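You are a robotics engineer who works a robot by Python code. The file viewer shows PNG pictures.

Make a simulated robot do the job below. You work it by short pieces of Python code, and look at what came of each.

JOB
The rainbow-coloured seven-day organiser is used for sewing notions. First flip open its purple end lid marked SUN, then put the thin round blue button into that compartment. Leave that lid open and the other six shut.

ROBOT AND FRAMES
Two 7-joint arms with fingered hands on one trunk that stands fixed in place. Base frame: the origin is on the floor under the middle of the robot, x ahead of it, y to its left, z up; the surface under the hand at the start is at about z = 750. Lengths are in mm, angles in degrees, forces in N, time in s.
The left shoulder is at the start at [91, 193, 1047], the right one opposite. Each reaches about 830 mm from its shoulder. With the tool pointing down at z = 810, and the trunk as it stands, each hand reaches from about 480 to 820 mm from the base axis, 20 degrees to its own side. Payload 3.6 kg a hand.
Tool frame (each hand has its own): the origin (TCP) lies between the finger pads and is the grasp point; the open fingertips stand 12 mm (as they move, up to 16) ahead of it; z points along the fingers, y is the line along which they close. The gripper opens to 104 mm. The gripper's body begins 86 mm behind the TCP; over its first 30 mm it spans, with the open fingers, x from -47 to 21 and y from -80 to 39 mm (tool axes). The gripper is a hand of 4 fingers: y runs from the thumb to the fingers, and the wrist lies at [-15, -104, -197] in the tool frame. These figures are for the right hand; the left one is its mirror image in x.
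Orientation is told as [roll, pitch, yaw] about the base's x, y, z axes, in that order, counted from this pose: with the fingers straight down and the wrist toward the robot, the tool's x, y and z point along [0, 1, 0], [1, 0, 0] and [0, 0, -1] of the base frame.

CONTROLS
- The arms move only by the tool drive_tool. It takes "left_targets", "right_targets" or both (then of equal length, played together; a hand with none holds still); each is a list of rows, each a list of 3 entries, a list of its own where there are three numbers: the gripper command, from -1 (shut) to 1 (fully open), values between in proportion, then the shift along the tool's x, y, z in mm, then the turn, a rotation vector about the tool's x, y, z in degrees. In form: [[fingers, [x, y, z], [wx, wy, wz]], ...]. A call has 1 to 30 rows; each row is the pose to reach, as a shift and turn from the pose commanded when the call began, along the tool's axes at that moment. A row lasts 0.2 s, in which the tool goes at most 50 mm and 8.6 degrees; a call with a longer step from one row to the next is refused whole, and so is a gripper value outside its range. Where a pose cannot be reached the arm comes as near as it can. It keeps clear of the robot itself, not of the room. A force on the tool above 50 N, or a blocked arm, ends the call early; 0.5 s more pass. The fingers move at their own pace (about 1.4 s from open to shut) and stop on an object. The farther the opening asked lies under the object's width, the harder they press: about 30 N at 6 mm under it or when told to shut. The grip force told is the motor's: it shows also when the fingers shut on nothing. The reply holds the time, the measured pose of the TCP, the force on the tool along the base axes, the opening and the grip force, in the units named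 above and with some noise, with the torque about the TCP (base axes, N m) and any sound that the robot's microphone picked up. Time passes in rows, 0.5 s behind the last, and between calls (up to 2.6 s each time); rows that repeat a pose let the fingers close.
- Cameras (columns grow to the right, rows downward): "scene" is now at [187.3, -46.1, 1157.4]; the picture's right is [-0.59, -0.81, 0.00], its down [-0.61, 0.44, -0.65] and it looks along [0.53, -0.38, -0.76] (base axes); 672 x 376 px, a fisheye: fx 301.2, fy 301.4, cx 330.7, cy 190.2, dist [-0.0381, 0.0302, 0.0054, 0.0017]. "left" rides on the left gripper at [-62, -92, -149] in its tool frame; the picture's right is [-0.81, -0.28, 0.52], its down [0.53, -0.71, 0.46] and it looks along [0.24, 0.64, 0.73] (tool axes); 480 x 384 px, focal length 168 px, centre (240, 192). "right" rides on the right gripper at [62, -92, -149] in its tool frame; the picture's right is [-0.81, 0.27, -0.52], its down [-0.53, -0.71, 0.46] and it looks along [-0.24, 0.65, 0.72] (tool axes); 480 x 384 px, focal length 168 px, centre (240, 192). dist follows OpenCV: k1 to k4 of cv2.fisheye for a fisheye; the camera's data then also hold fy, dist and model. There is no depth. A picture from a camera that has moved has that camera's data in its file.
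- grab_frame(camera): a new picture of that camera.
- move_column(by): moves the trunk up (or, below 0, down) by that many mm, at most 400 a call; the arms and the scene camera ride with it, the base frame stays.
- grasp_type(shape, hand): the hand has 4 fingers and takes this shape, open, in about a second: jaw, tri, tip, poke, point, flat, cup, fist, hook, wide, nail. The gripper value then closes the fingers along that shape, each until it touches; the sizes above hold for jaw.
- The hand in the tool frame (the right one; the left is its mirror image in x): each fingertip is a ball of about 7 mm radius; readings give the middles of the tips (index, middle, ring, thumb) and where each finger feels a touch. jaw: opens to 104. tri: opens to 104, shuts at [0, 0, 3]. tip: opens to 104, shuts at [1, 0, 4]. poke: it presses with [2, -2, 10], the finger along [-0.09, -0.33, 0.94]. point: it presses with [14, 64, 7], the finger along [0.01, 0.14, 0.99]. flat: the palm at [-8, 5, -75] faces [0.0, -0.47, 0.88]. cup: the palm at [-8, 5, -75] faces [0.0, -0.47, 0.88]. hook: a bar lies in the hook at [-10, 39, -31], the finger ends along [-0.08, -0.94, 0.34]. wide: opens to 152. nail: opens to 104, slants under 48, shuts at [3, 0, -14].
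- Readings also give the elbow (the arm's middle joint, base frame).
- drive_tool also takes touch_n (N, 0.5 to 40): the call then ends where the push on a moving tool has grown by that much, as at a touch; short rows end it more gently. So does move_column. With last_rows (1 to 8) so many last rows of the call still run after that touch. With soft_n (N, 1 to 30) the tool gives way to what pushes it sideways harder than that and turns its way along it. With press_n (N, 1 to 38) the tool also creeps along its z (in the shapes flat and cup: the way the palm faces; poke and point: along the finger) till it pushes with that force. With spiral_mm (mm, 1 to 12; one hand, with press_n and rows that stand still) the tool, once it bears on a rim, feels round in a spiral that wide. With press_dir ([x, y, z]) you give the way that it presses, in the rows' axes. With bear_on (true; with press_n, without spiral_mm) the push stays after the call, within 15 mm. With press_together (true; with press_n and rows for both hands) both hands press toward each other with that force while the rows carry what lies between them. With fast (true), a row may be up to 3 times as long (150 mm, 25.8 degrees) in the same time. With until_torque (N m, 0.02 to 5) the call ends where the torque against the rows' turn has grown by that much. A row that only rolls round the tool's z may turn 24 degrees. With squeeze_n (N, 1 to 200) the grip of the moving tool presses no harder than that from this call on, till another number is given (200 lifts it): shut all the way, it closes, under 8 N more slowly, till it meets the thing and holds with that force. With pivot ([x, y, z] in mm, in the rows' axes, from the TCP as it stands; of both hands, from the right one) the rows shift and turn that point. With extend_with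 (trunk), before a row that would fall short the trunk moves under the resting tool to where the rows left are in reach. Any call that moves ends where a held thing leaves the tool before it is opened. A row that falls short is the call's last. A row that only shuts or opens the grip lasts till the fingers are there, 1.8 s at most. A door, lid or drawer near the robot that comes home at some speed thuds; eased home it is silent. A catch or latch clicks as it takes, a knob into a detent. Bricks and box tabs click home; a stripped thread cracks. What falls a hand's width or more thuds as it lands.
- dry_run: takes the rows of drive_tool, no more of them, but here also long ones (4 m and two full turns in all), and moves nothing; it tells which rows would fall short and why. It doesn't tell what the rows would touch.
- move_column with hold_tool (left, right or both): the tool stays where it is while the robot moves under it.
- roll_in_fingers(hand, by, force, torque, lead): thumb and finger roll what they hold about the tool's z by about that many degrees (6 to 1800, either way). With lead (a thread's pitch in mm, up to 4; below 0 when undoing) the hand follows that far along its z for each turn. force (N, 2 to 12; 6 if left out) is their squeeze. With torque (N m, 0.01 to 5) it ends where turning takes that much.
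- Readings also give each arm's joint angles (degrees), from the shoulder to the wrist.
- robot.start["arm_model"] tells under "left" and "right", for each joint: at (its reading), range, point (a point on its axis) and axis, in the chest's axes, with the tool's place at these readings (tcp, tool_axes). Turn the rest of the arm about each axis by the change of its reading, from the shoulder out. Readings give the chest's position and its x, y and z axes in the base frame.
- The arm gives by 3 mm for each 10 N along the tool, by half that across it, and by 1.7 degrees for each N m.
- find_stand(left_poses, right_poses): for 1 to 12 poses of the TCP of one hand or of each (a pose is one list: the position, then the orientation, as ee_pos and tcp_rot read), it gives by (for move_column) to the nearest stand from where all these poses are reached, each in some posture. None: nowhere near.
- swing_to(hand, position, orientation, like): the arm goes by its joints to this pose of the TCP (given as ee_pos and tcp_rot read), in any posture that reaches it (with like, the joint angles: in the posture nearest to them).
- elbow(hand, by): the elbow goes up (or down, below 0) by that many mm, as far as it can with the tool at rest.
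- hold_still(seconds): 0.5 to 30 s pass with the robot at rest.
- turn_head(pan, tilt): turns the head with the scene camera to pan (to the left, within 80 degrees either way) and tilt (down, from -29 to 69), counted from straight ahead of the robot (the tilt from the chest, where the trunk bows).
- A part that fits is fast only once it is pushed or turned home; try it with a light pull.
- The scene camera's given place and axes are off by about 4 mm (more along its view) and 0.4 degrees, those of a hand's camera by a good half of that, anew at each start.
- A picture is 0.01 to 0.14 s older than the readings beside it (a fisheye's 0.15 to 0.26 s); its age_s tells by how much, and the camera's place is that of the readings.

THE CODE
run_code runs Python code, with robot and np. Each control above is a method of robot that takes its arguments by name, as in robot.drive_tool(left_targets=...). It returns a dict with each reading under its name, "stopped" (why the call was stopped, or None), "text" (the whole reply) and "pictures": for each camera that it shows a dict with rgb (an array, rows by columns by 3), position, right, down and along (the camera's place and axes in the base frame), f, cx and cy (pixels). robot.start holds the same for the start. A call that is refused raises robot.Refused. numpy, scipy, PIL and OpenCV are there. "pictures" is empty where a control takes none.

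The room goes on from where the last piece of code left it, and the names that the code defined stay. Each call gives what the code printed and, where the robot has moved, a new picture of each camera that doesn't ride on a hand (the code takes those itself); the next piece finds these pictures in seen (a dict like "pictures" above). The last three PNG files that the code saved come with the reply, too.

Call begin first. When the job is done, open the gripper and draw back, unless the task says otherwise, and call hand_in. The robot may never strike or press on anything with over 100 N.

Request:
begin()

```text
The code runs in /workdir/runs/start0.
time: 0.0
left_ee_pos: [477.5, -80.9, 1074.2]
left_tcp_rot: [0.0, -0.1, 0.1]
left_wrist_force: [0.6, 0.1, -0.4]
left_wrist_torque: [-0.01, 0.01, 0.04]
left_finger_gap: 103.7
left_grasp_force: 0.1
left_shape: jaw
left_fingertips: [[-6.2, 56.7, 2.7], [11.3, 58.8, 3.2], [28.0, 60.5, -0.4], [-0.7, -58.6, 2.0]]
left_joint angles: [150.2, 8.2, -74.3, 96.3, -101.0, 104.8, -95.0]
left_elbow: [375.3, 209.3, 1186.9]
right_ee_pos: [286.0, -410.9, 1063.5]
right_tcp_rot: [0.1, 0.0, 0.2]
right_wrist_force: [-0.7, 0.6, -0.1]
right_wrist_torque: [-0.03, -0.02, -0.02]
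right_finger_gap: 103.5
right_grasp_force: 0.1
right_shape: jaw
right_fingertips: [[6.7, 57.8, 2.6], [-10.8, 59.0, 4.2], [-28.6, 58.1, 0.0], [0.6, -59.7, 2.0]]
right_joint angles: [-1.8, 75.5, 102.0, 125.2, 103.2, -114.3, 23.1]
right_elbow: [55.9, -501.4, 1010.8]
trunk travel left (down, up): [-275.0, 261.0]
chest position: [75.1, 0.4, 1058.4]
chest axes: [[0.8142, 0.0002, -0.5806], [-0.0002, 1.0, 0.0], [0.5806, 0.0001, 0.8142]]
head pan, tilt: [-36.0, 49.1]
at 0 s; pictures: scene
```

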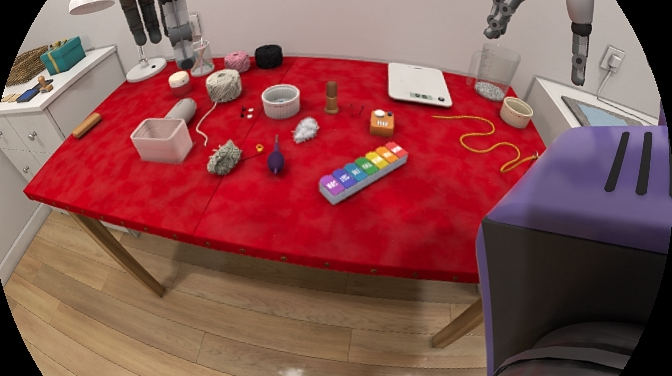

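```python
from PIL import Image
import cv2, json
print(robot.start.keys())
p=robot.start['pictures']['scene']
print({k:v for k,v in p.items() if k!='rgb'})
def save(p,name,box=None,s=3):
    im=Image.fromarray(p['rgb'] if isinstance(p,dict) else p)
    if box: im=im.crop(box)
    im=im.resize((int(im.width*s),int(im.height*s)),Image.LANCZOS); im.save(name)
save(p,'a.png',(160,40,460,230),4)
l=robot.grab_frame(camera='left'); r=robot.grab_frame(camera='right')
print(l['text'])
save(l['pictures']['left'],'l.png',s=2); save(r['pictures']['right'],'r.png',s=2)
print(robot.start['arm_model'])
```

```text
dict_keys(['stopped', 'text', 'time', 'left_ee_pos', 'left_tcp_rot', 'left_wrist_force', 'left_wrist_torque', 'left_finger_gap', 'left_grasp_force', 'left_shape', 'left_fingertips', 'left_joint angles', 'left_elbow', 'right_ee_pos', 'right_tcp_rot', 'right_wrist_force', 'right_wrist_torque', 'right_finger_gap', 'right_grasp_force', 'right_shape', 'right_fingertips', 'right_joint angles', 'right_elbow', 'trunk travel left (down, up)', 'chest position', 'chest axes', 'head pan, tilt', 'pictures', 'arm_model'])
{'position': array([ 187.3,  -46.1, 1157.4]), 'right': array([-0.5871, -0.8095,  0.    ]), 'down': array([-0.6123,  0.444 , -0.6541]), 'along': array([ 0.5295, -0.384 , -0.7564]), 'f': 301.2, 'cx': 330.7, 'cy': 190.2, 'fy': 301.4, 'dist': array([-0.0381,  0.0302,  0.0054,  0.0017]), 'model': 'fisheye', 'age_s': 0.209}
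taken
{'left': {'at': [150.21, 8.21, -74.34, 96.32, -101.01, 104.81, -95.01], 'range': [[-66.0, 170.0], [-23.0, 147.0], [-147.0, 147.0], [2.0, 144.0], [-164.0, 164.0], [-115.0, 115.0], [-172.0, 172.0]], 'point': [[20.0, 124.6, 0.0], [20.0, 192.6, 0.0], [66.0, 206.0, 80.4], [168.6, 209.4, 275.4], [162.1, 121.7, 315.6], [119.2, -66.9, 346.4], [171.7, -66.9, 329.9]], 'axis': [[0.0, -1.0, 0.0], [-0.8678, 0.0, 0.4968], [-0.4917, -0.1428, -0.859], [0.8548, -0.2671, -0.4449], [0.219, 0.9629, -0.1573], [0.2986, 0.0874, 0.9504], [-0.954, 0.0005, 0.2997]], 'slides': [False, False, False, False, False, False, False], 'tcp': [318.9, -82.0, 246.7], 'tool_axes': [[0.0004, 1.0, -0.0002], [0.8135, -0.0002, 0.5815], [0.5815, -0.0004, -0.8135]]}, 'right': {'at': [-1.82, 75.47, 102.03, 125.21, 103.2, -114.29, 23.06], 'range': [[-66.0, 170.0], [-23.0, 147.0], [-147.0, 147.0], [2.0, 144.0], [-164.0, 164.0], [-115.0, 115.0], [-172.0, 172.0]], 'point': [[20.0, -124.6, 0.0], [20.0, -192.6, 0.0], [19.3, -283.2, -23.5], [12.3, -501.8, -50.5], [-3.9, -496.0, 44.7], [-31.5, -426.0, 225.5], [21.0, -425.9, 208.9]], 'axis': [[0.0, -1.0, 0.0], [-0.9995, 0.0, 0.0318], [-0.008, -0.968, -0.2508], [-0.984, 0.0523, -0.1705], [-0.141, 0.3577, 0.9231], [0.1183, -0.9197, 0.3744], [0.9539, 0.0005, -0.3002]], 'slides': [False, False, False, False, False, False, False], 'tcp': [168.1, -410.9, 125.6], 'tool_axes': [[-0.0008, 1.0, -0.0008], [0.8138, 0.0011, 0.5811], [0.5811, -0.0002, -0.8138]]}}
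at 0 s; pictures: a.png, l.png, r.png
```

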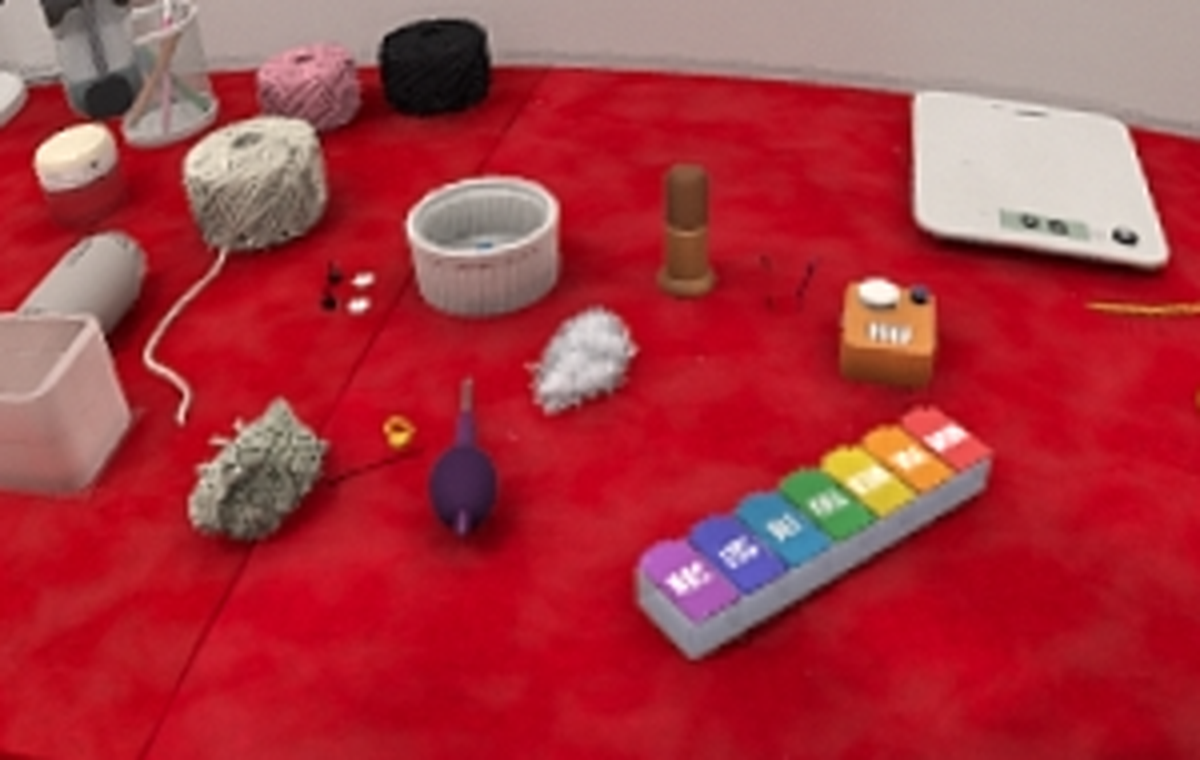

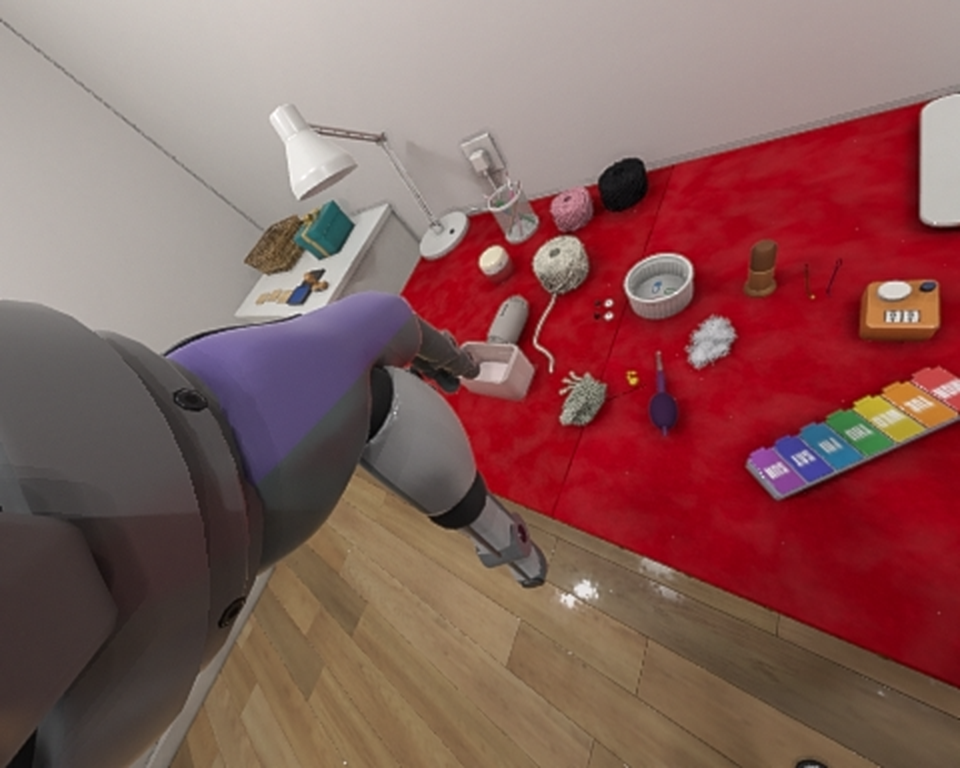

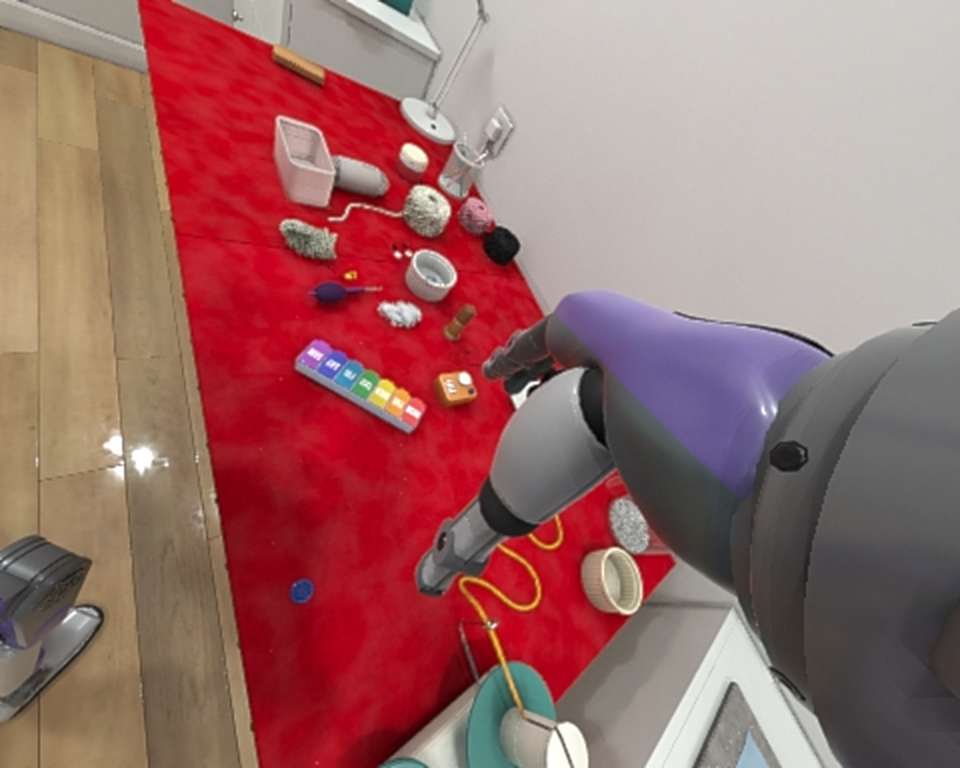

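```python
from scipy.spatial.transform import Rotation as Rot
def ray(p,u,v):
    if p.get('model')=='fisheye':
        K=np.array([[p['f'],0,p['cx']],[0,p['fy'],p['cy']],[0,0,1]])
        x,y=cv2.fisheye.undistortPoints(np.array([[[u,v]]],float),K,np.array(p['dist'],float))[0,0]
    else:
        x=(u-p['cx'])/p['f']; y=(v-p['cy'])/p['f']
    d=np.array(p['right'])*x+np.array(p['down'])*y+np.array(p['along'])
    return np.array(p['position'],float), d/np.linalg.norm(d)
def onz(p,u,v,z=750):
    o,d=ray(p,u,v); return o+d*(z-o[2])/d[2]
def proj(p,P):
    d=np.array(P,float)-np.array(p['position'])
    c=np.array([d@p['right'],d@p['down'],d@p['along']])
    if p.get('model')=='fisheye':
        K=np.array([[p['f'],0,p['cx']],[0,p['fy'],p['cy']],[0,0,1]])
        return cv2.fisheye.distortPoints(np.array([[[c[0]/c[2],c[1]/c[2]]]]),K,np.array(p['dist'],float))[0,0]
    return np.array([p['cx']+p['f']*c[0]/c[2],p['cy']+p['f']*c[1]/c[2]])
def tri(*obs):
    A=np.zeros((3,3));b=np.zeros(3);rs=[]
    for p,u,v in obs:
        o,d=ray(p,u,v);M=np.eye(3)-np.outer(d,d);A+=M;b+=M@o;rs.append((o,M))
    X=np.linalg.solve(A,b)
    return X,[round(float(np.linalg.norm(M@(X-o))),1) for o,M in rs]
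np.set_printoptions(precision=1,suppress=True)
S0=p; L0=l['pictures']['left']; R0=r['pictures']['right']
print({k:v for k,v in R0.items() if k!='rgb'})
print('button',onz(R0,150.5,295.5))
print('SUN',tri((S0,160+688/4,40+578/4),(L0,776/2,468/2),(R0,315/2,353/2)))
print('MON',tri((S0,160+945/4,40+439/4),(L0,947/2,383/2),(R0,414/2,411/2)))
print('yellow marker',tri((S0,160+398/4,40+432/4),(L0,632/2,378/2),(R0,350/2,274/2)))
save(R0,'r.png',(130,150,250,320),6)
save(L0,'l.png',(300,110,480,260),6)
a=robot.turn_head(pan=-65,tilt=55)
```

```text
{'position': array([ 193.3, -350.4, 1211. ]), 'right': array([ 0.3, -0.8,  0.5]), 'down': array([-0.7, -0.5, -0.5]), 'along': array([ 0.6, -0.2, -0.7]), 'f': 168.1, 'cx': 240.0, 'cy': 192.0, 'age_s': 0.045}
button [ 214.8 -401.4  750. ]
SUN (array([ 464.2, -255.4,  772. ]), [4.6, 4.7, 1.1])
MON (array([ 469. , -416.7,  767.6]), [4.0, 4.7, 1.3])
yellow marker (array([ 653.1, -204.5,  749.3]), [4.5, 4.2, 0.5])
at 1 s; pictures: scene, r.png, l.png
```

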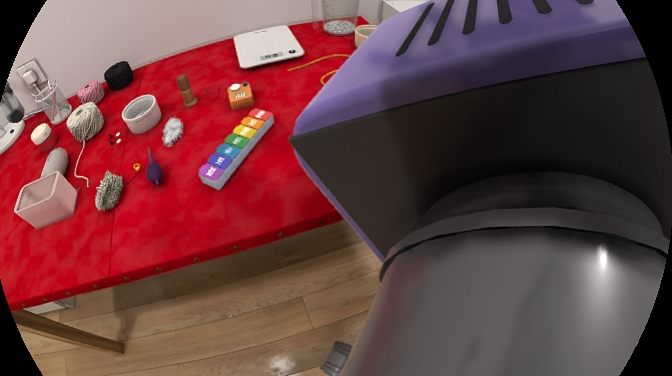

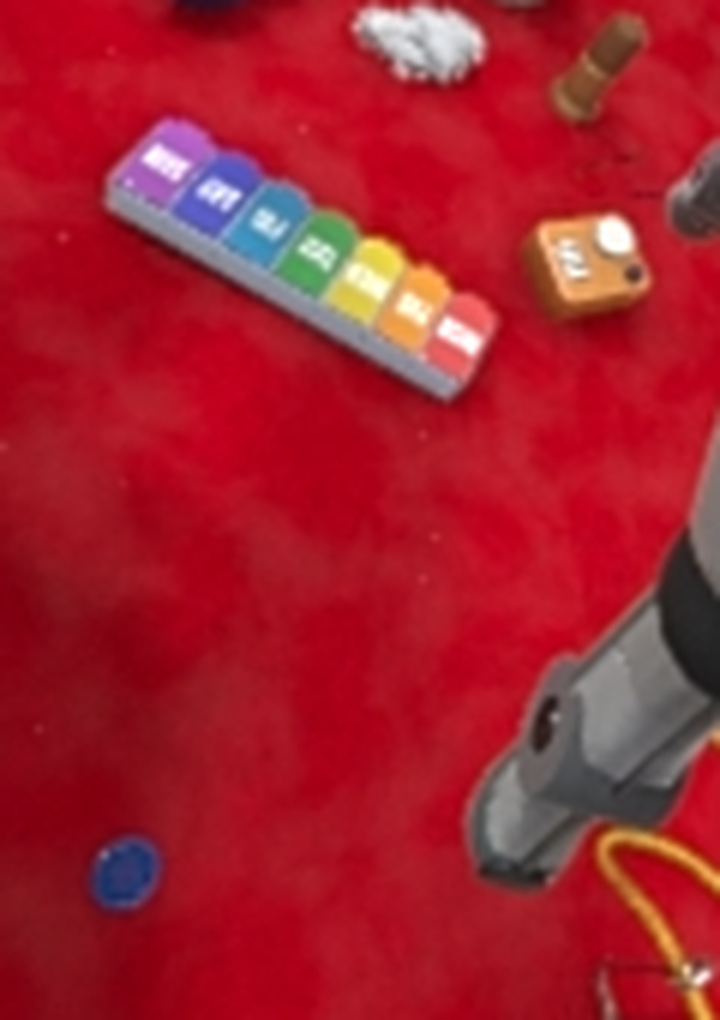

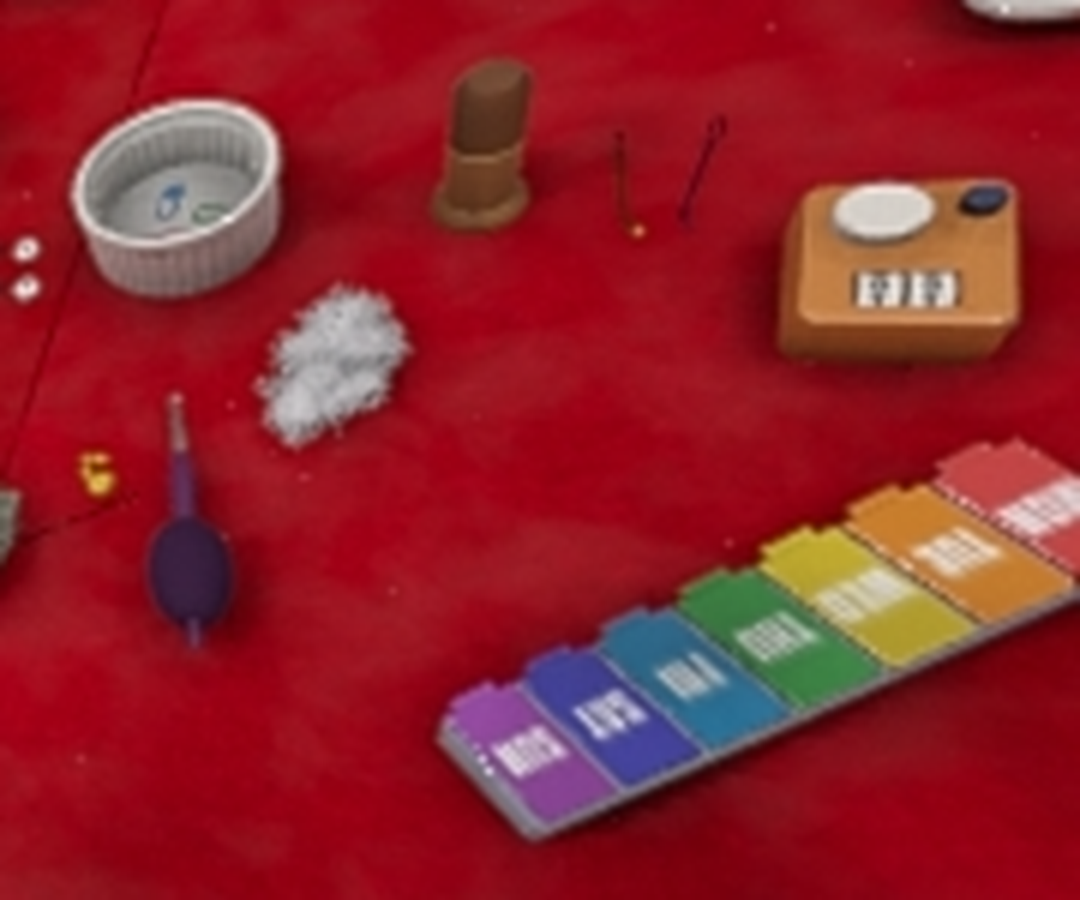

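```python
RB=np.array([[0,1,0],[1,0,0],[0,0,-1]],float).T
def Rof(rpy): return Rot.from_euler('xyz',rpy,degrees=True).as_matrix()@RB
def rpyof(R): return Rot.from_matrix(R@RB.T).as_euler('xyz',degrees=True)
ST=dict(a); G={'left':1.0,'right':1.0}
def upd(res):
    global ST
    ST=res; return res
def pose(h): return np.array(ST[h+'_ee_pos'],float),Rof(ST[h+'_tcp_rot'])
def show(res=None,hs=('left','right')):
    res=res or ST
    print('t',res['time'],'stopped',res['stopped'])
    for h in hs:
        print(h,res[h+'_ee_pos'],res[h+'_tcp_rot'],'F',res[h+'_wrist_force'],'gap',res[h+'_finger_gap'],'gf',res[h+'_grasp_force'],res[h+'_shape'])
    for ln in res['text'].split('\n'):
        if any(k in ln.lower() for k in ('sound','touch','click','short','thud','mean','left the','heard')): print('  |',ln)
def rows_to(h,P,rpy=None,g=None,step=40,ang=7,n=None):
    p0,R0=pose(h); R1=R0 if rpy is None else (Rof(rpy) if np.ndim(rpy)==1 else rpy)
    d=R0.T@(np.array(P,float)-p0); w=np.degrees(Rot.from_matrix(R0.T@R1).as_rotvec())
    n=n or int(max(1,np.ceil(np.linalg.norm(d)/step),np.ceil(np.linalg.norm(w)/ang)))
    g=G[h] if g is None else g
    return [[float(g),(d*k/n).tolist(),(w*k/n).tolist()] for k in range(1,n+1)]
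def go(h,P,rpy=None,g=None,step=40,ang=7,quiet=False,**kw):
    rows=rows_to(h,P,rpy,g,step,ang)
    if g is not None: G[h]=g
    res=upd(robot.drive_tool(**{h+'_targets':rows},**kw))
    if not quiet: show(res,(h,))
    return res
def dry(h,P,rpy=None):
    res=robot.dry_run(**{h+'_targets':rows_to(h,P,rpy,step=50,ang=10)}); print(res['text']); return res
def cam(c): return robot.grab_frame(camera=c)['pictures'][c]
upd(robot.turn_head(pan=-36,tilt=49))
print(ST['text'])
dry('left',[490,-255,800],[0,0,0])
dry('left',[490,-255,800],[0,0,-30])
dry('right',[468,-380,790],[0,0,0])
dry('right',[215,-401,760],[0,0,0])
dry('right',[215,-401,760],[0,0,-45])
```

```text
time: 2.7
left_ee_pos: [477.5, -81.0, 1074.2]
left_tcp_rot: [0.0, -0.1, 0.1]
left_wrist_force: [0.2, -0.2, -0.6]
left_wrist_torque: [0.01, -0.02, 0.04]
left_finger_gap: 103.7
left_grasp_force: 0.0
left_shape: jaw
left_fingertips: [[-6.2, 56.7, 2.7], [11.3, 58.8, 3.2], [28.0, 60.5, -0.4], [-0.7, -58.6, 2.0]]
left_joint angles: [150.2, 8.2, -74.3, 96.3, -101.0, 104.8, -95.0]
left_elbow: [375.3, 209.3, 1186.9]
right_ee_pos: [285.9, -411.0, 1063.5]
right_tcp_rot: [0.1, 0.0, 0.2]
right_wrist_force: [-0.4, -0.3, 0.1]
right_wrist_torque: [-0.01, -0.02, 0.01]
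right_finger_gap: 103.5
right_grasp_force: 0.0
right_shape: jaw
right_fingertips: [[6.7, 57.8, 2.6], [-10.8, 59.0, 4.2], [-28.6, 58.1, 0.0], [0.6, -59.7, 2.0]]
right_joint angles: [-1.8, 75.5, 102.0, 125.2, 103.2, -114.3, 23.1]
right_elbow: [53.9, -505.2, 1010.3]
trunk travel left (down, up): [-275.0, 261.0]
chest position: [75.1, 0.4, 1058.4]
chest axes: [[0.8142, 0.0, -0.5806], [0.0, 1.0, 0.0], [0.5806, 0.0, 0.8142]]
head pan, tilt: [-36.1, 49.0]
every row is in reach
left fingertips at the last pose, as now bent (base frame): [[548.0, -262.0, 797.0], [549.0, -245.0, 796.0], [550.0, -228.0, 800.0], [431.0, -256.0, 798.0]]
every row is in reach
left fingertips at the last pose, as now bent (base frame): [[537.0, -290.0, 797.0], [546.0, -276.0, 796.0], [555.0, -262.0, 800.0], [439.0, -226.0, 798.0]]
every row is in reach
right fingertips at the last pose, as now bent (base frame): [[525.0, -375.0, 787.0], [526.0, -392.0, 786.0], [526.0, -409.0, 790.0], [408.0, -381.0, 788.0]]
right hand would fall short: row 4, 5, 6, 7 (row 4: joint 4 at its end (1 is at the shoulder); short by 17.0 mm and 0.0 degrees; another posture of the arm reaches the last pose; with extend_with the robot looks for a place from which the rows are in reach)
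right fingertips at the last pose, as now bent (base frame): [[272.0, -395.0, 757.0], [273.0, -412.0, 756.0], [273.0, -429.0, 760.0], [155.0, -401.0, 758.0]]
right hand would fall short: row 3, 4, 5, 6, 7 (row 3: joint 4 at its end (1 is at the shoulder); short by 32.0 mm and 4.0 degrees; the last pose is in reach with the trunk moved by 150.0 mm; with extend_with the robot looks for a place from which the rows are in reach)
right fingertips at the last pose, as now bent (base frame): [[259.0, -438.0, 757.0], [248.0, -451.0, 756.0], [236.0, -463.0, 760.0], [172.0, -360.0, 757.0]]
at 3 s; pictures: scene
```

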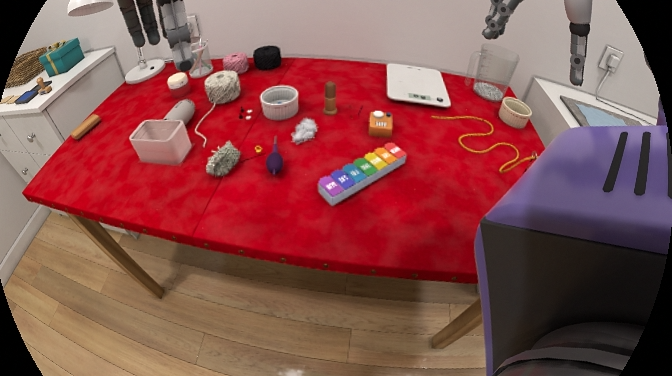

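```python
upd(robot.grasp_type(shape='nail',hand='left'))
print(ST['left_fingertips'],ST['left_finger_gap'])
go('left',[500,-160,860],[0,0,0],g=-0.3)
print(ST['left_fingertips'],ST['left_joint angles'],ST['left_elbow'])
L1=cam('left'); save(L1,'l.png',s=2.5)
```

```text
[[0.3, 55.9, 2.9], [9.6, -3.0, -43.5], [25.3, -7.1, -49.8], [-0.7, -58.6, 2.0]] 101.3
t 5.3 stopped None
left [499.3, -159.5, 861.9] [0.0, 0.0, 0.1] F [-0.3, 0.7, -0.5] gap 31.9 gf 0.0 nail
[[-2.9, 19.3, -16.1], [9.4, -4.2, -48.8], [25.6, -7.0, -56.5], [-2.0, -22.4, -16.1]] [133.1, -3.6, -94.0, 93.5, -119.6, 90.0, -81.9] [398.1, 143.0, 1081.8]
at 5 s; pictures: scene, l.png
```

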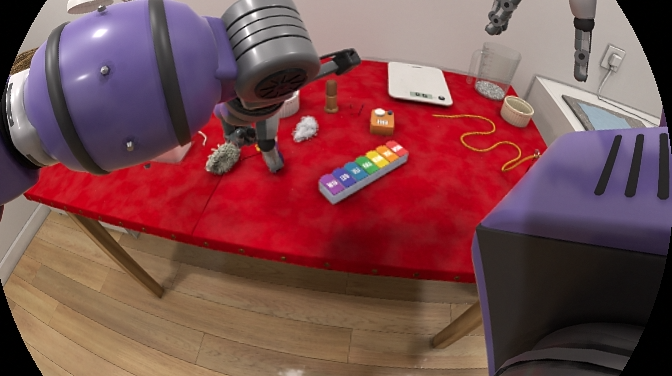

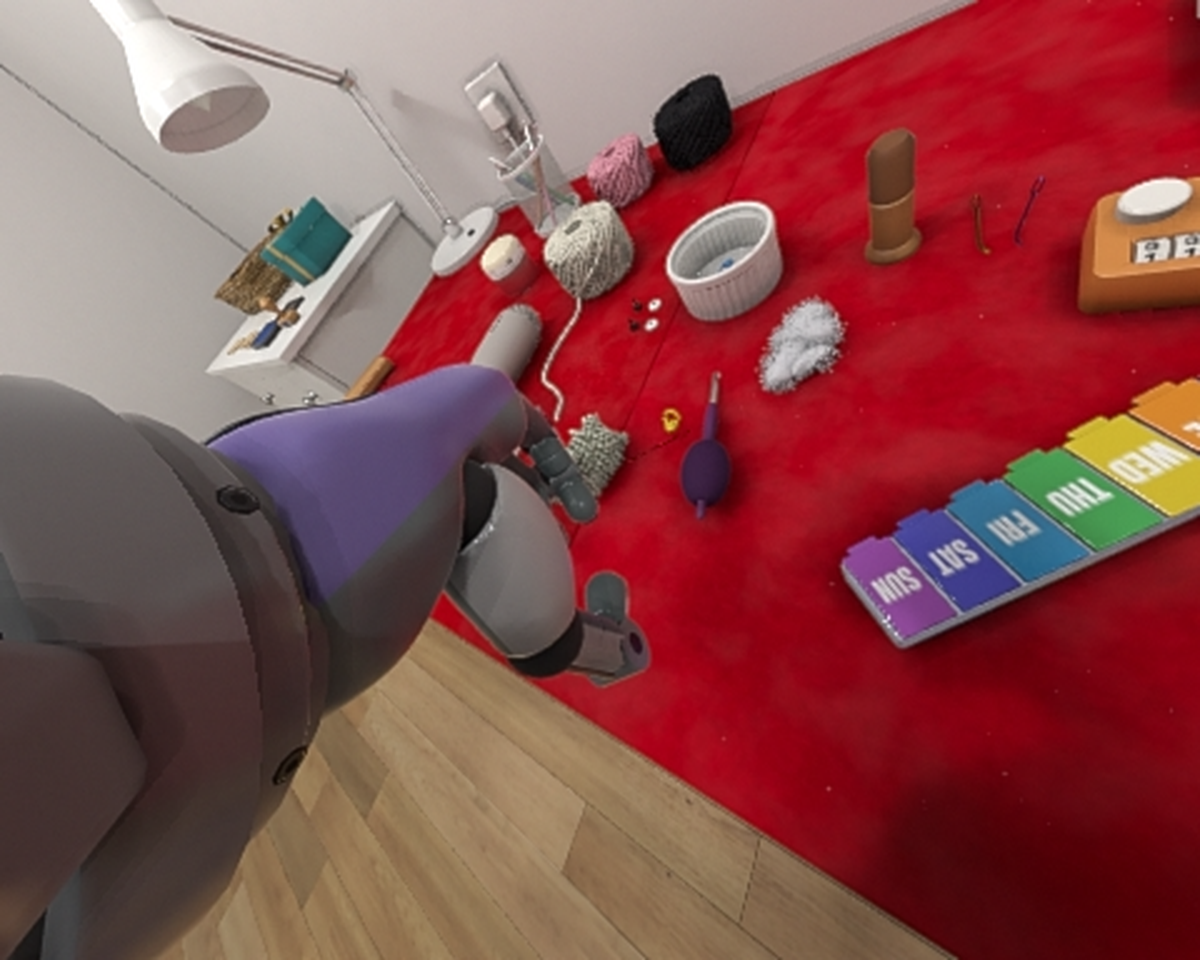

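```python
save(L1,'l.png',(320,140,480,280),7)
for yaw in (30,45,60,90):
    print(yaw); dry('right',[468,-390,790],[0,0,yaw])
print(robot.find_stand(left_poses=[[480,-255,760,0,0,0],[430,-255,810,0,0,0]],right_poses=[[468,-370,780,0,0,45]])['text'])
print(robot.find_stand(right_poses=[[215,-401,750,0,0,0],[215,-401,850,0,0,0],[464,-255,790,0,0,0]])['text'])
print(robot.find_stand(right_poses=[[215,-401,750,0,0,-30],[215,-401,850,0,0,-30],[464,-255,790,0,0,0]])['text'])
```

```text
30
every row is in reach
right fingertips at the last pose, as now bent (base frame): [[515.0, -357.0, 787.0], [524.0, -371.0, 786.0], [532.0, -386.0, 790.0], [416.0, -421.0, 788.0]]
45
every row is in reach
right fingertips at the last pose, as now bent (base frame): [[504.0, -346.0, 787.0], [517.0, -357.0, 786.0], [529.0, -369.0, 790.0], [425.0, -433.0, 788.0]]
60
every row is in reach
right fingertips at the last pose, as now bent (base frame): [[491.0, -338.0, 786.0], [506.0, -346.0, 786.0], [521.0, -354.0, 790.0], [438.0, -442.0, 788.0]]
90
every row is in reach
right fingertips at the last pose, as now bent (base frame): [[461.0, -333.0, 786.0], [478.0, -332.0, 785.0], [495.0, -332.0, 789.0], [467.0, -450.0, 788.0]]
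by: 0.0
by: 100.0
by: 200.0
at 5 s; pictures: scene, l.png
```

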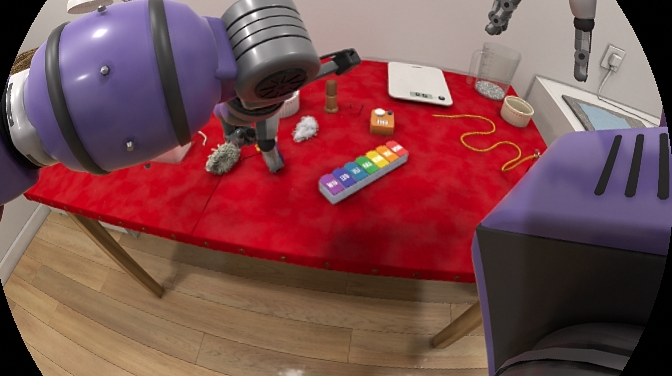

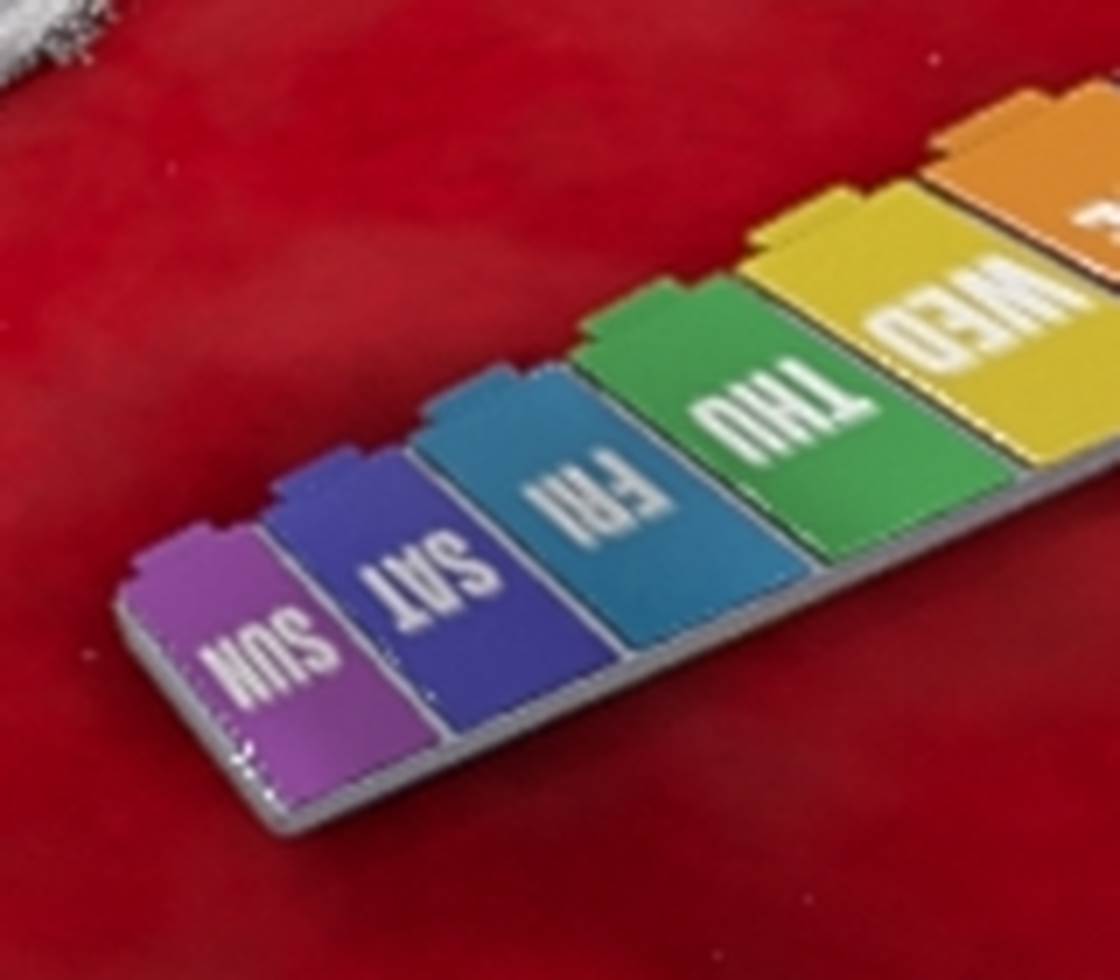

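```python
upd(robot.grasp_type(shape='poke',hand='right'))
print(ST['right_fingertips'])
go('right',[400,-410,980],[0,0,30])
go('right',[500,-390,850],[0,0,60])
print(ST['right_joint angles'],ST['right_elbow'])
R1=cam('right'); save(R1,'r.png',s=2.5)
```

```text
[[2.4, 7.4, 5.1], [-8.9, -4.4, -42.9], [-25.1, -6.9, -52.3], [10.1, 1.1, -39.0]]
t 8.4 stopped None
right [400.7, -411.0, 978.0] [-0.2, 0.2, 29.8] F [0.3, -0.8, -0.1] gap 0.2 gf 0.2 poke
t 9.9 stopped None
right [498.1, -389.2, 853.0] [0.2, -0.1, 60.2] F [0.8, -0.3, 0.5] gap 0.2 gf 0.0 poke
[-26.1, 100.7, 57.9, 87.7, 127.4, -65.6, -61.6] [173.3, -496.3, 1068.2]
at 10 s; pictures: scene, r.png
```

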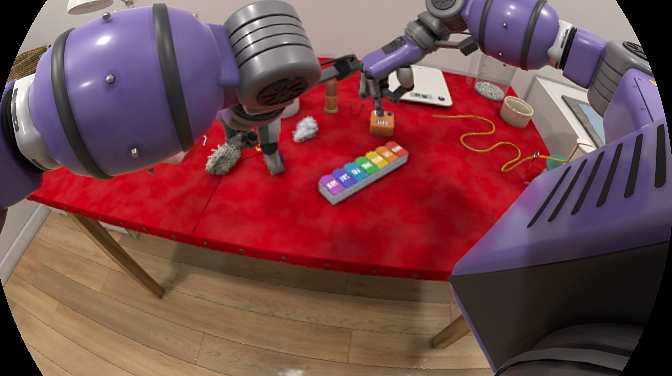

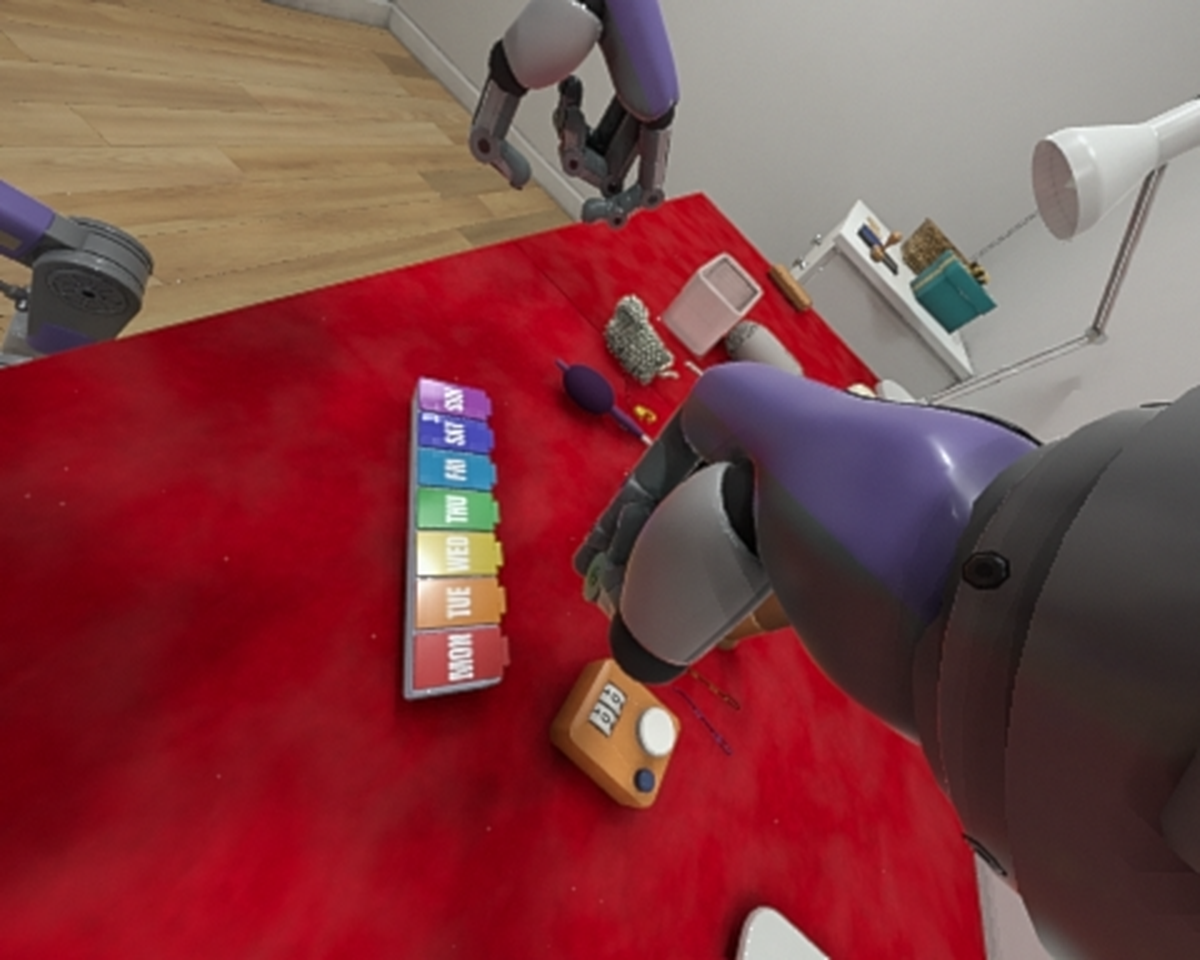

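```python
save(R1,'r.png',(150,140,220,290),8)
save(R1,'r2.png',(180,10,290,100),10)
S1=seen['scene']; save(S1,'s.png',(305,130,420,215),10)
print({k:v for k,v in R1.items() if k!='rgb'})
```

```text
{'position': array([ 400.5, -440.6, 1000.1]), 'right': array([ 0.8, -0.2,  0.5]), 'down': array([ 0.1, -0.9, -0.5]), 'along': array([ 0.5,  0.4, -0.7]), 'f': 168.1, 'cx': 240.0, 'cy': 192.0, 'age_s': 0.039}
at 10 s; pictures: r.png, r2.png, s.png
```

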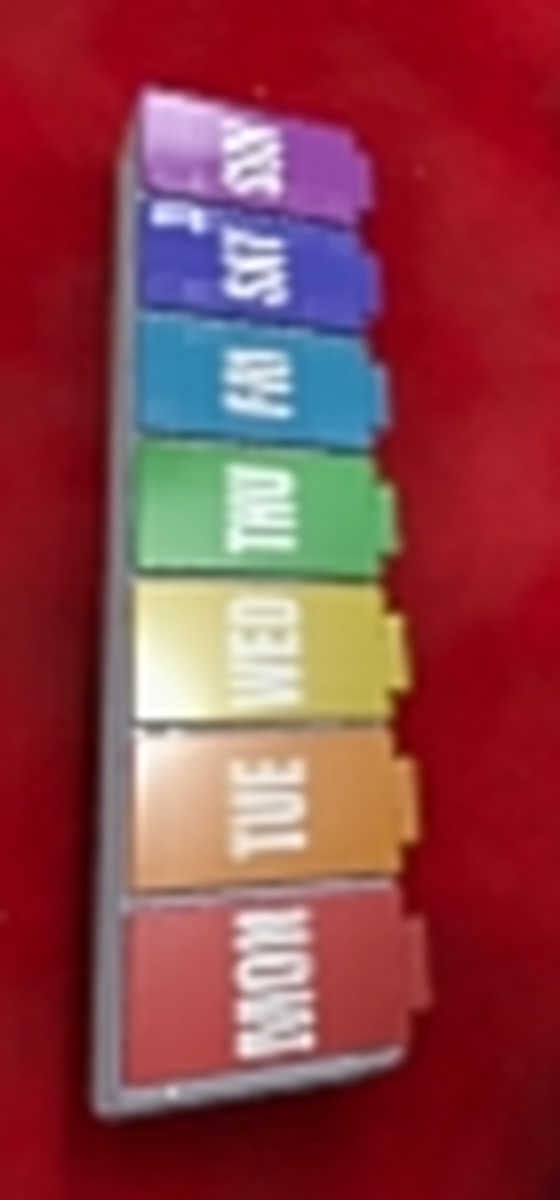

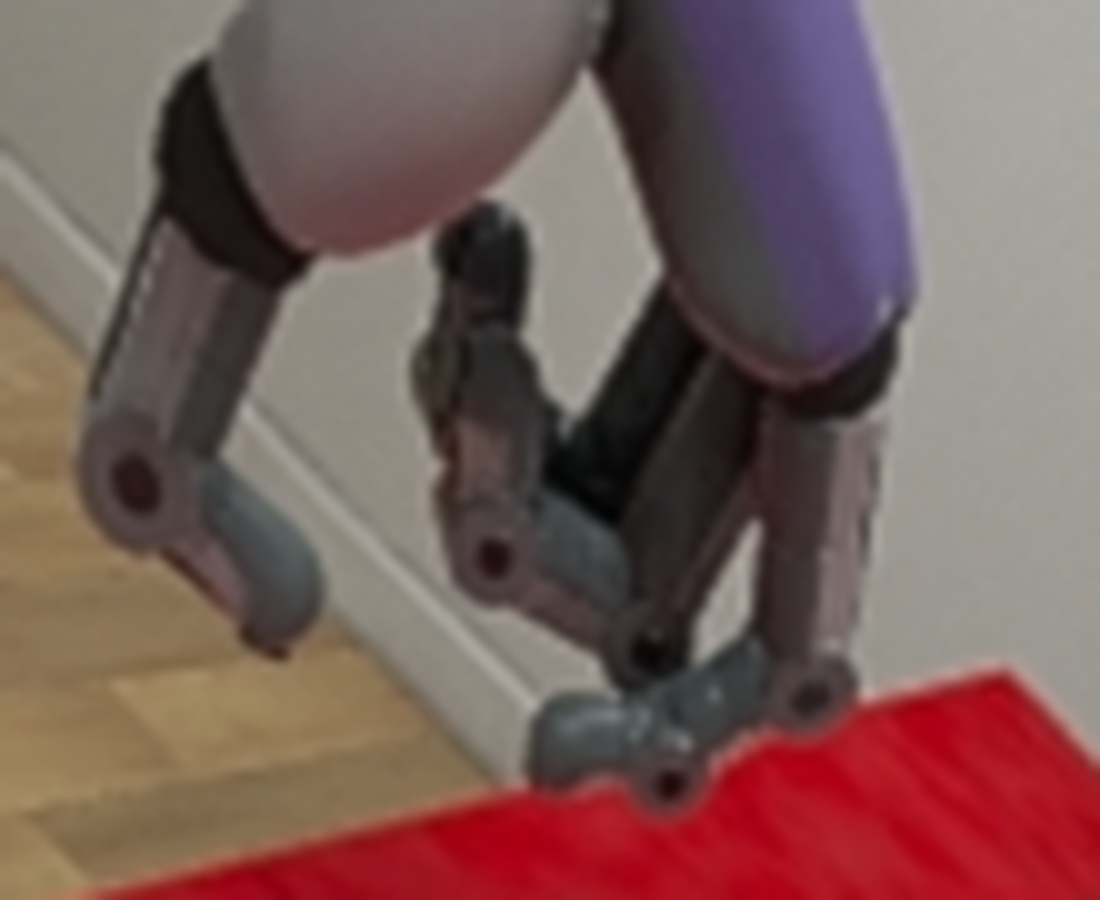

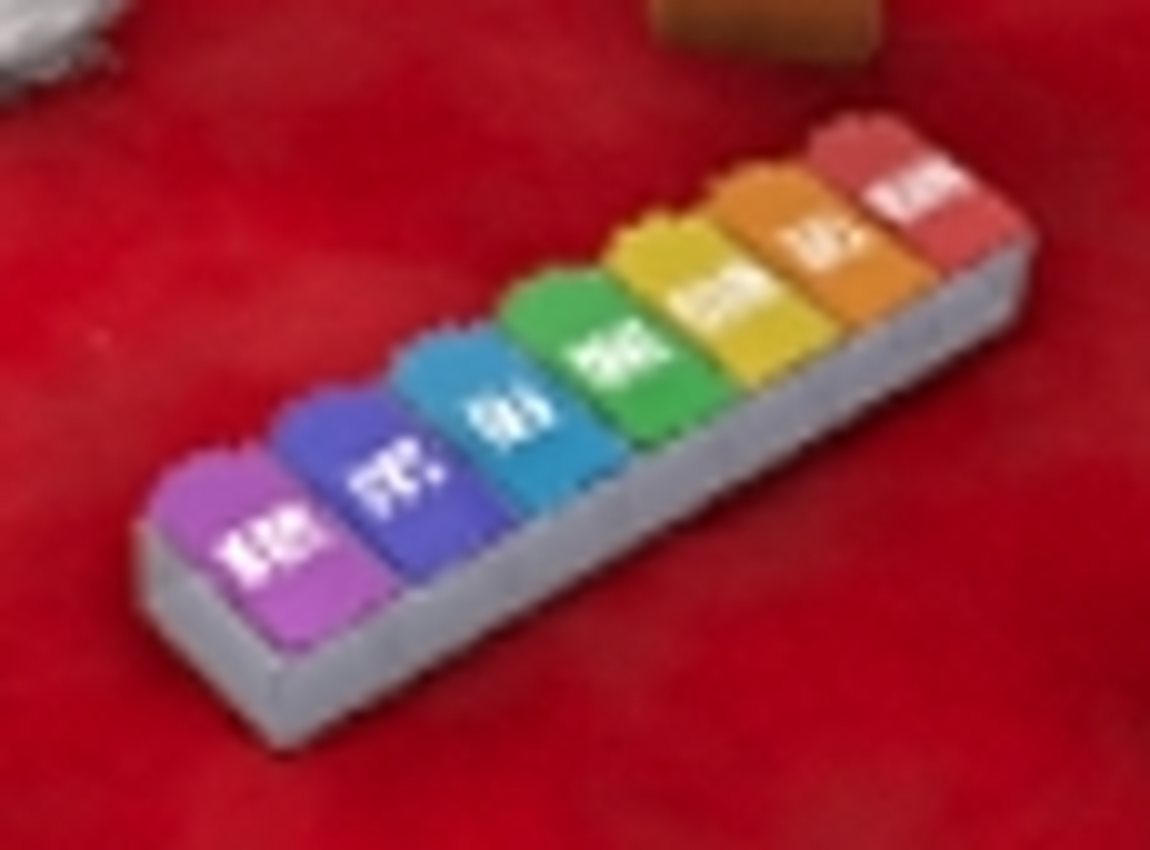

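```python
fl=lambda x,y:(L1,320+x/7,140+y/7); fr=lambda x,y:(R1,150+x/8,140+y/8); fs=lambda x,y:(S1,305+x/10,130+y/10)
pts={'SUN outer hinge':((287,812),(143,90)),'SUN outer front':((120,592),(352,130)),
'SUN/SAT h':((448,740),(138,190)),'SUN/SAT f':((258,522),(358,226)),
'SAT/FRI h':((625,655),(138,310)),'SAT/FRI f':((410,447),(366,334)),
'FRI/THU h':((820,568),(137,437)),'FRI/THU f':((568,362),(373,452)),
'THU/WED h':((1025,472),(135,577)),'THU/WED f':((733,272),(383,584)),
'tab outer':((133,563),(371,155)),'tab inner':((203,522),(374,208))}
for k,(a_,b_) in pts.items():
    X,e=tri(fl(*a_),fr(*b_)); print(k,X,e,'| L',onz(*fl(*a_),772),'R',onz(*fr(*b_),772))
print('MON',onz(*fr(125,1088),772),onz(*fr(408,1045),772))
print('scene top',onz(*fs(295,645),772),'bottom',onz(*fs(287,750),750))
```

```text
SUN outer hinge [ 439.2 -245.4  775.5] [0.6, 0.6] | L [ 440.2 -245.8  772. ] R [ 439.2 -242.4  772. ]
SUN outer front [ 480.5 -245.6  777.6] [0.2, 0.2] | L [ 482.4 -246.2  772. ] R [ 482.3 -240.7  772. ]
SUN/SAT h [ 439.  -270.5  775.9] [0.7, 0.7] | L [ 440.3 -271.4  772. ] R [ 438.9 -267.7  772. ]
SUN/SAT f [ 480.5 -270.9  777.8] [0.1, 0.1] | L [ 482.4 -272.1  772. ] R [ 482.5 -266.5  772. ]
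SAT/FRI h [ 439.8 -297.1  775.2] [0.8, 0.8] | L [ 441.  -298.2  772. ] R [ 439.6 -295.1  772. ]
SAT/FRI f [ 480.5 -297.   777.7] [0.3, 0.3] | L [ 482.  -298.8  772. ] R [ 482.9 -293.2  772. ]
FRI/THU h [ 439.9 -323.4  775.5] [0.5, 0.5] | L [ 441. -325.  772.] R [ 440.  -321.6  772. ]
FRI/THU f [ 480.9 -323.1  777.6] [0.0, 0.0] | L [ 482.7 -325.6  772. ] R [ 483.  -320.1  772. ]
THU/WED h [ 440.3 -349.6  775.6] [0.6, 0.6] | L [ 441.4 -351.7  772. ] R [ 440.4 -348.2  772. ]
THU/WED f [ 481.9 -349.5  776.7] [0.1, 0.1] | L [ 483.5 -352.   772. ] R [ 483.4 -347.5  772. ]
tab outer [ 484.5 -250.6  776.6] [0.0, 0.0] | L [ 486.  -251.1  772. ] R [ 486.3 -246.6  772. ]
tab inner [ 485.  -264.3  776.3] [0.3, 0.3] | L [ 486.8 -265.1  772. ] R [ 486.2 -260.9  772. ]
MON [ 441.1 -426.6  772. ] [ 483.2 -426.3  772. ]
scene top [ 445.  -241.5  772. ] bottom [ 441.8 -237.7  750. ]
at 10 s; pictures: none, as the robot has not moved
```

```python
upd(robot.grasp_type(shape='hook',hand='left')); G['left']=1.0
print(ST['left_fingertips'],ST['left_finger_gap'])
R2=cam('right'); save(R2,'r2.png',(170,0,300,110),8)
L2=cam('left'); save(L2,'l.png',s=2)
e=[onz(R0,130+x/6,150+y/6,752) for x,y in ((90,872),(161,870),(128,835),(122,910))]
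print(e,np.linalg.norm(e[0]-e[1]),np.linalg.norm(e[2]-e[3]))
```

```text
[[-7.8, 33.8, -16.8], [10.1, 37.5, -9.4], [28.8, 33.8, -14.1], [-48.5, 49.5, -42.3]] 40.1
[array([ 211.5, -390.9,  752. ]), array([ 219.6, -412.5,  752. ]), array([ 225.3, -396.1,  752. ]), array([ 205.1, -407.1,  752. ])] 23.068776829804474 23.051792383499983
at 11 s; pictures: scene, r2.png, l.png
```

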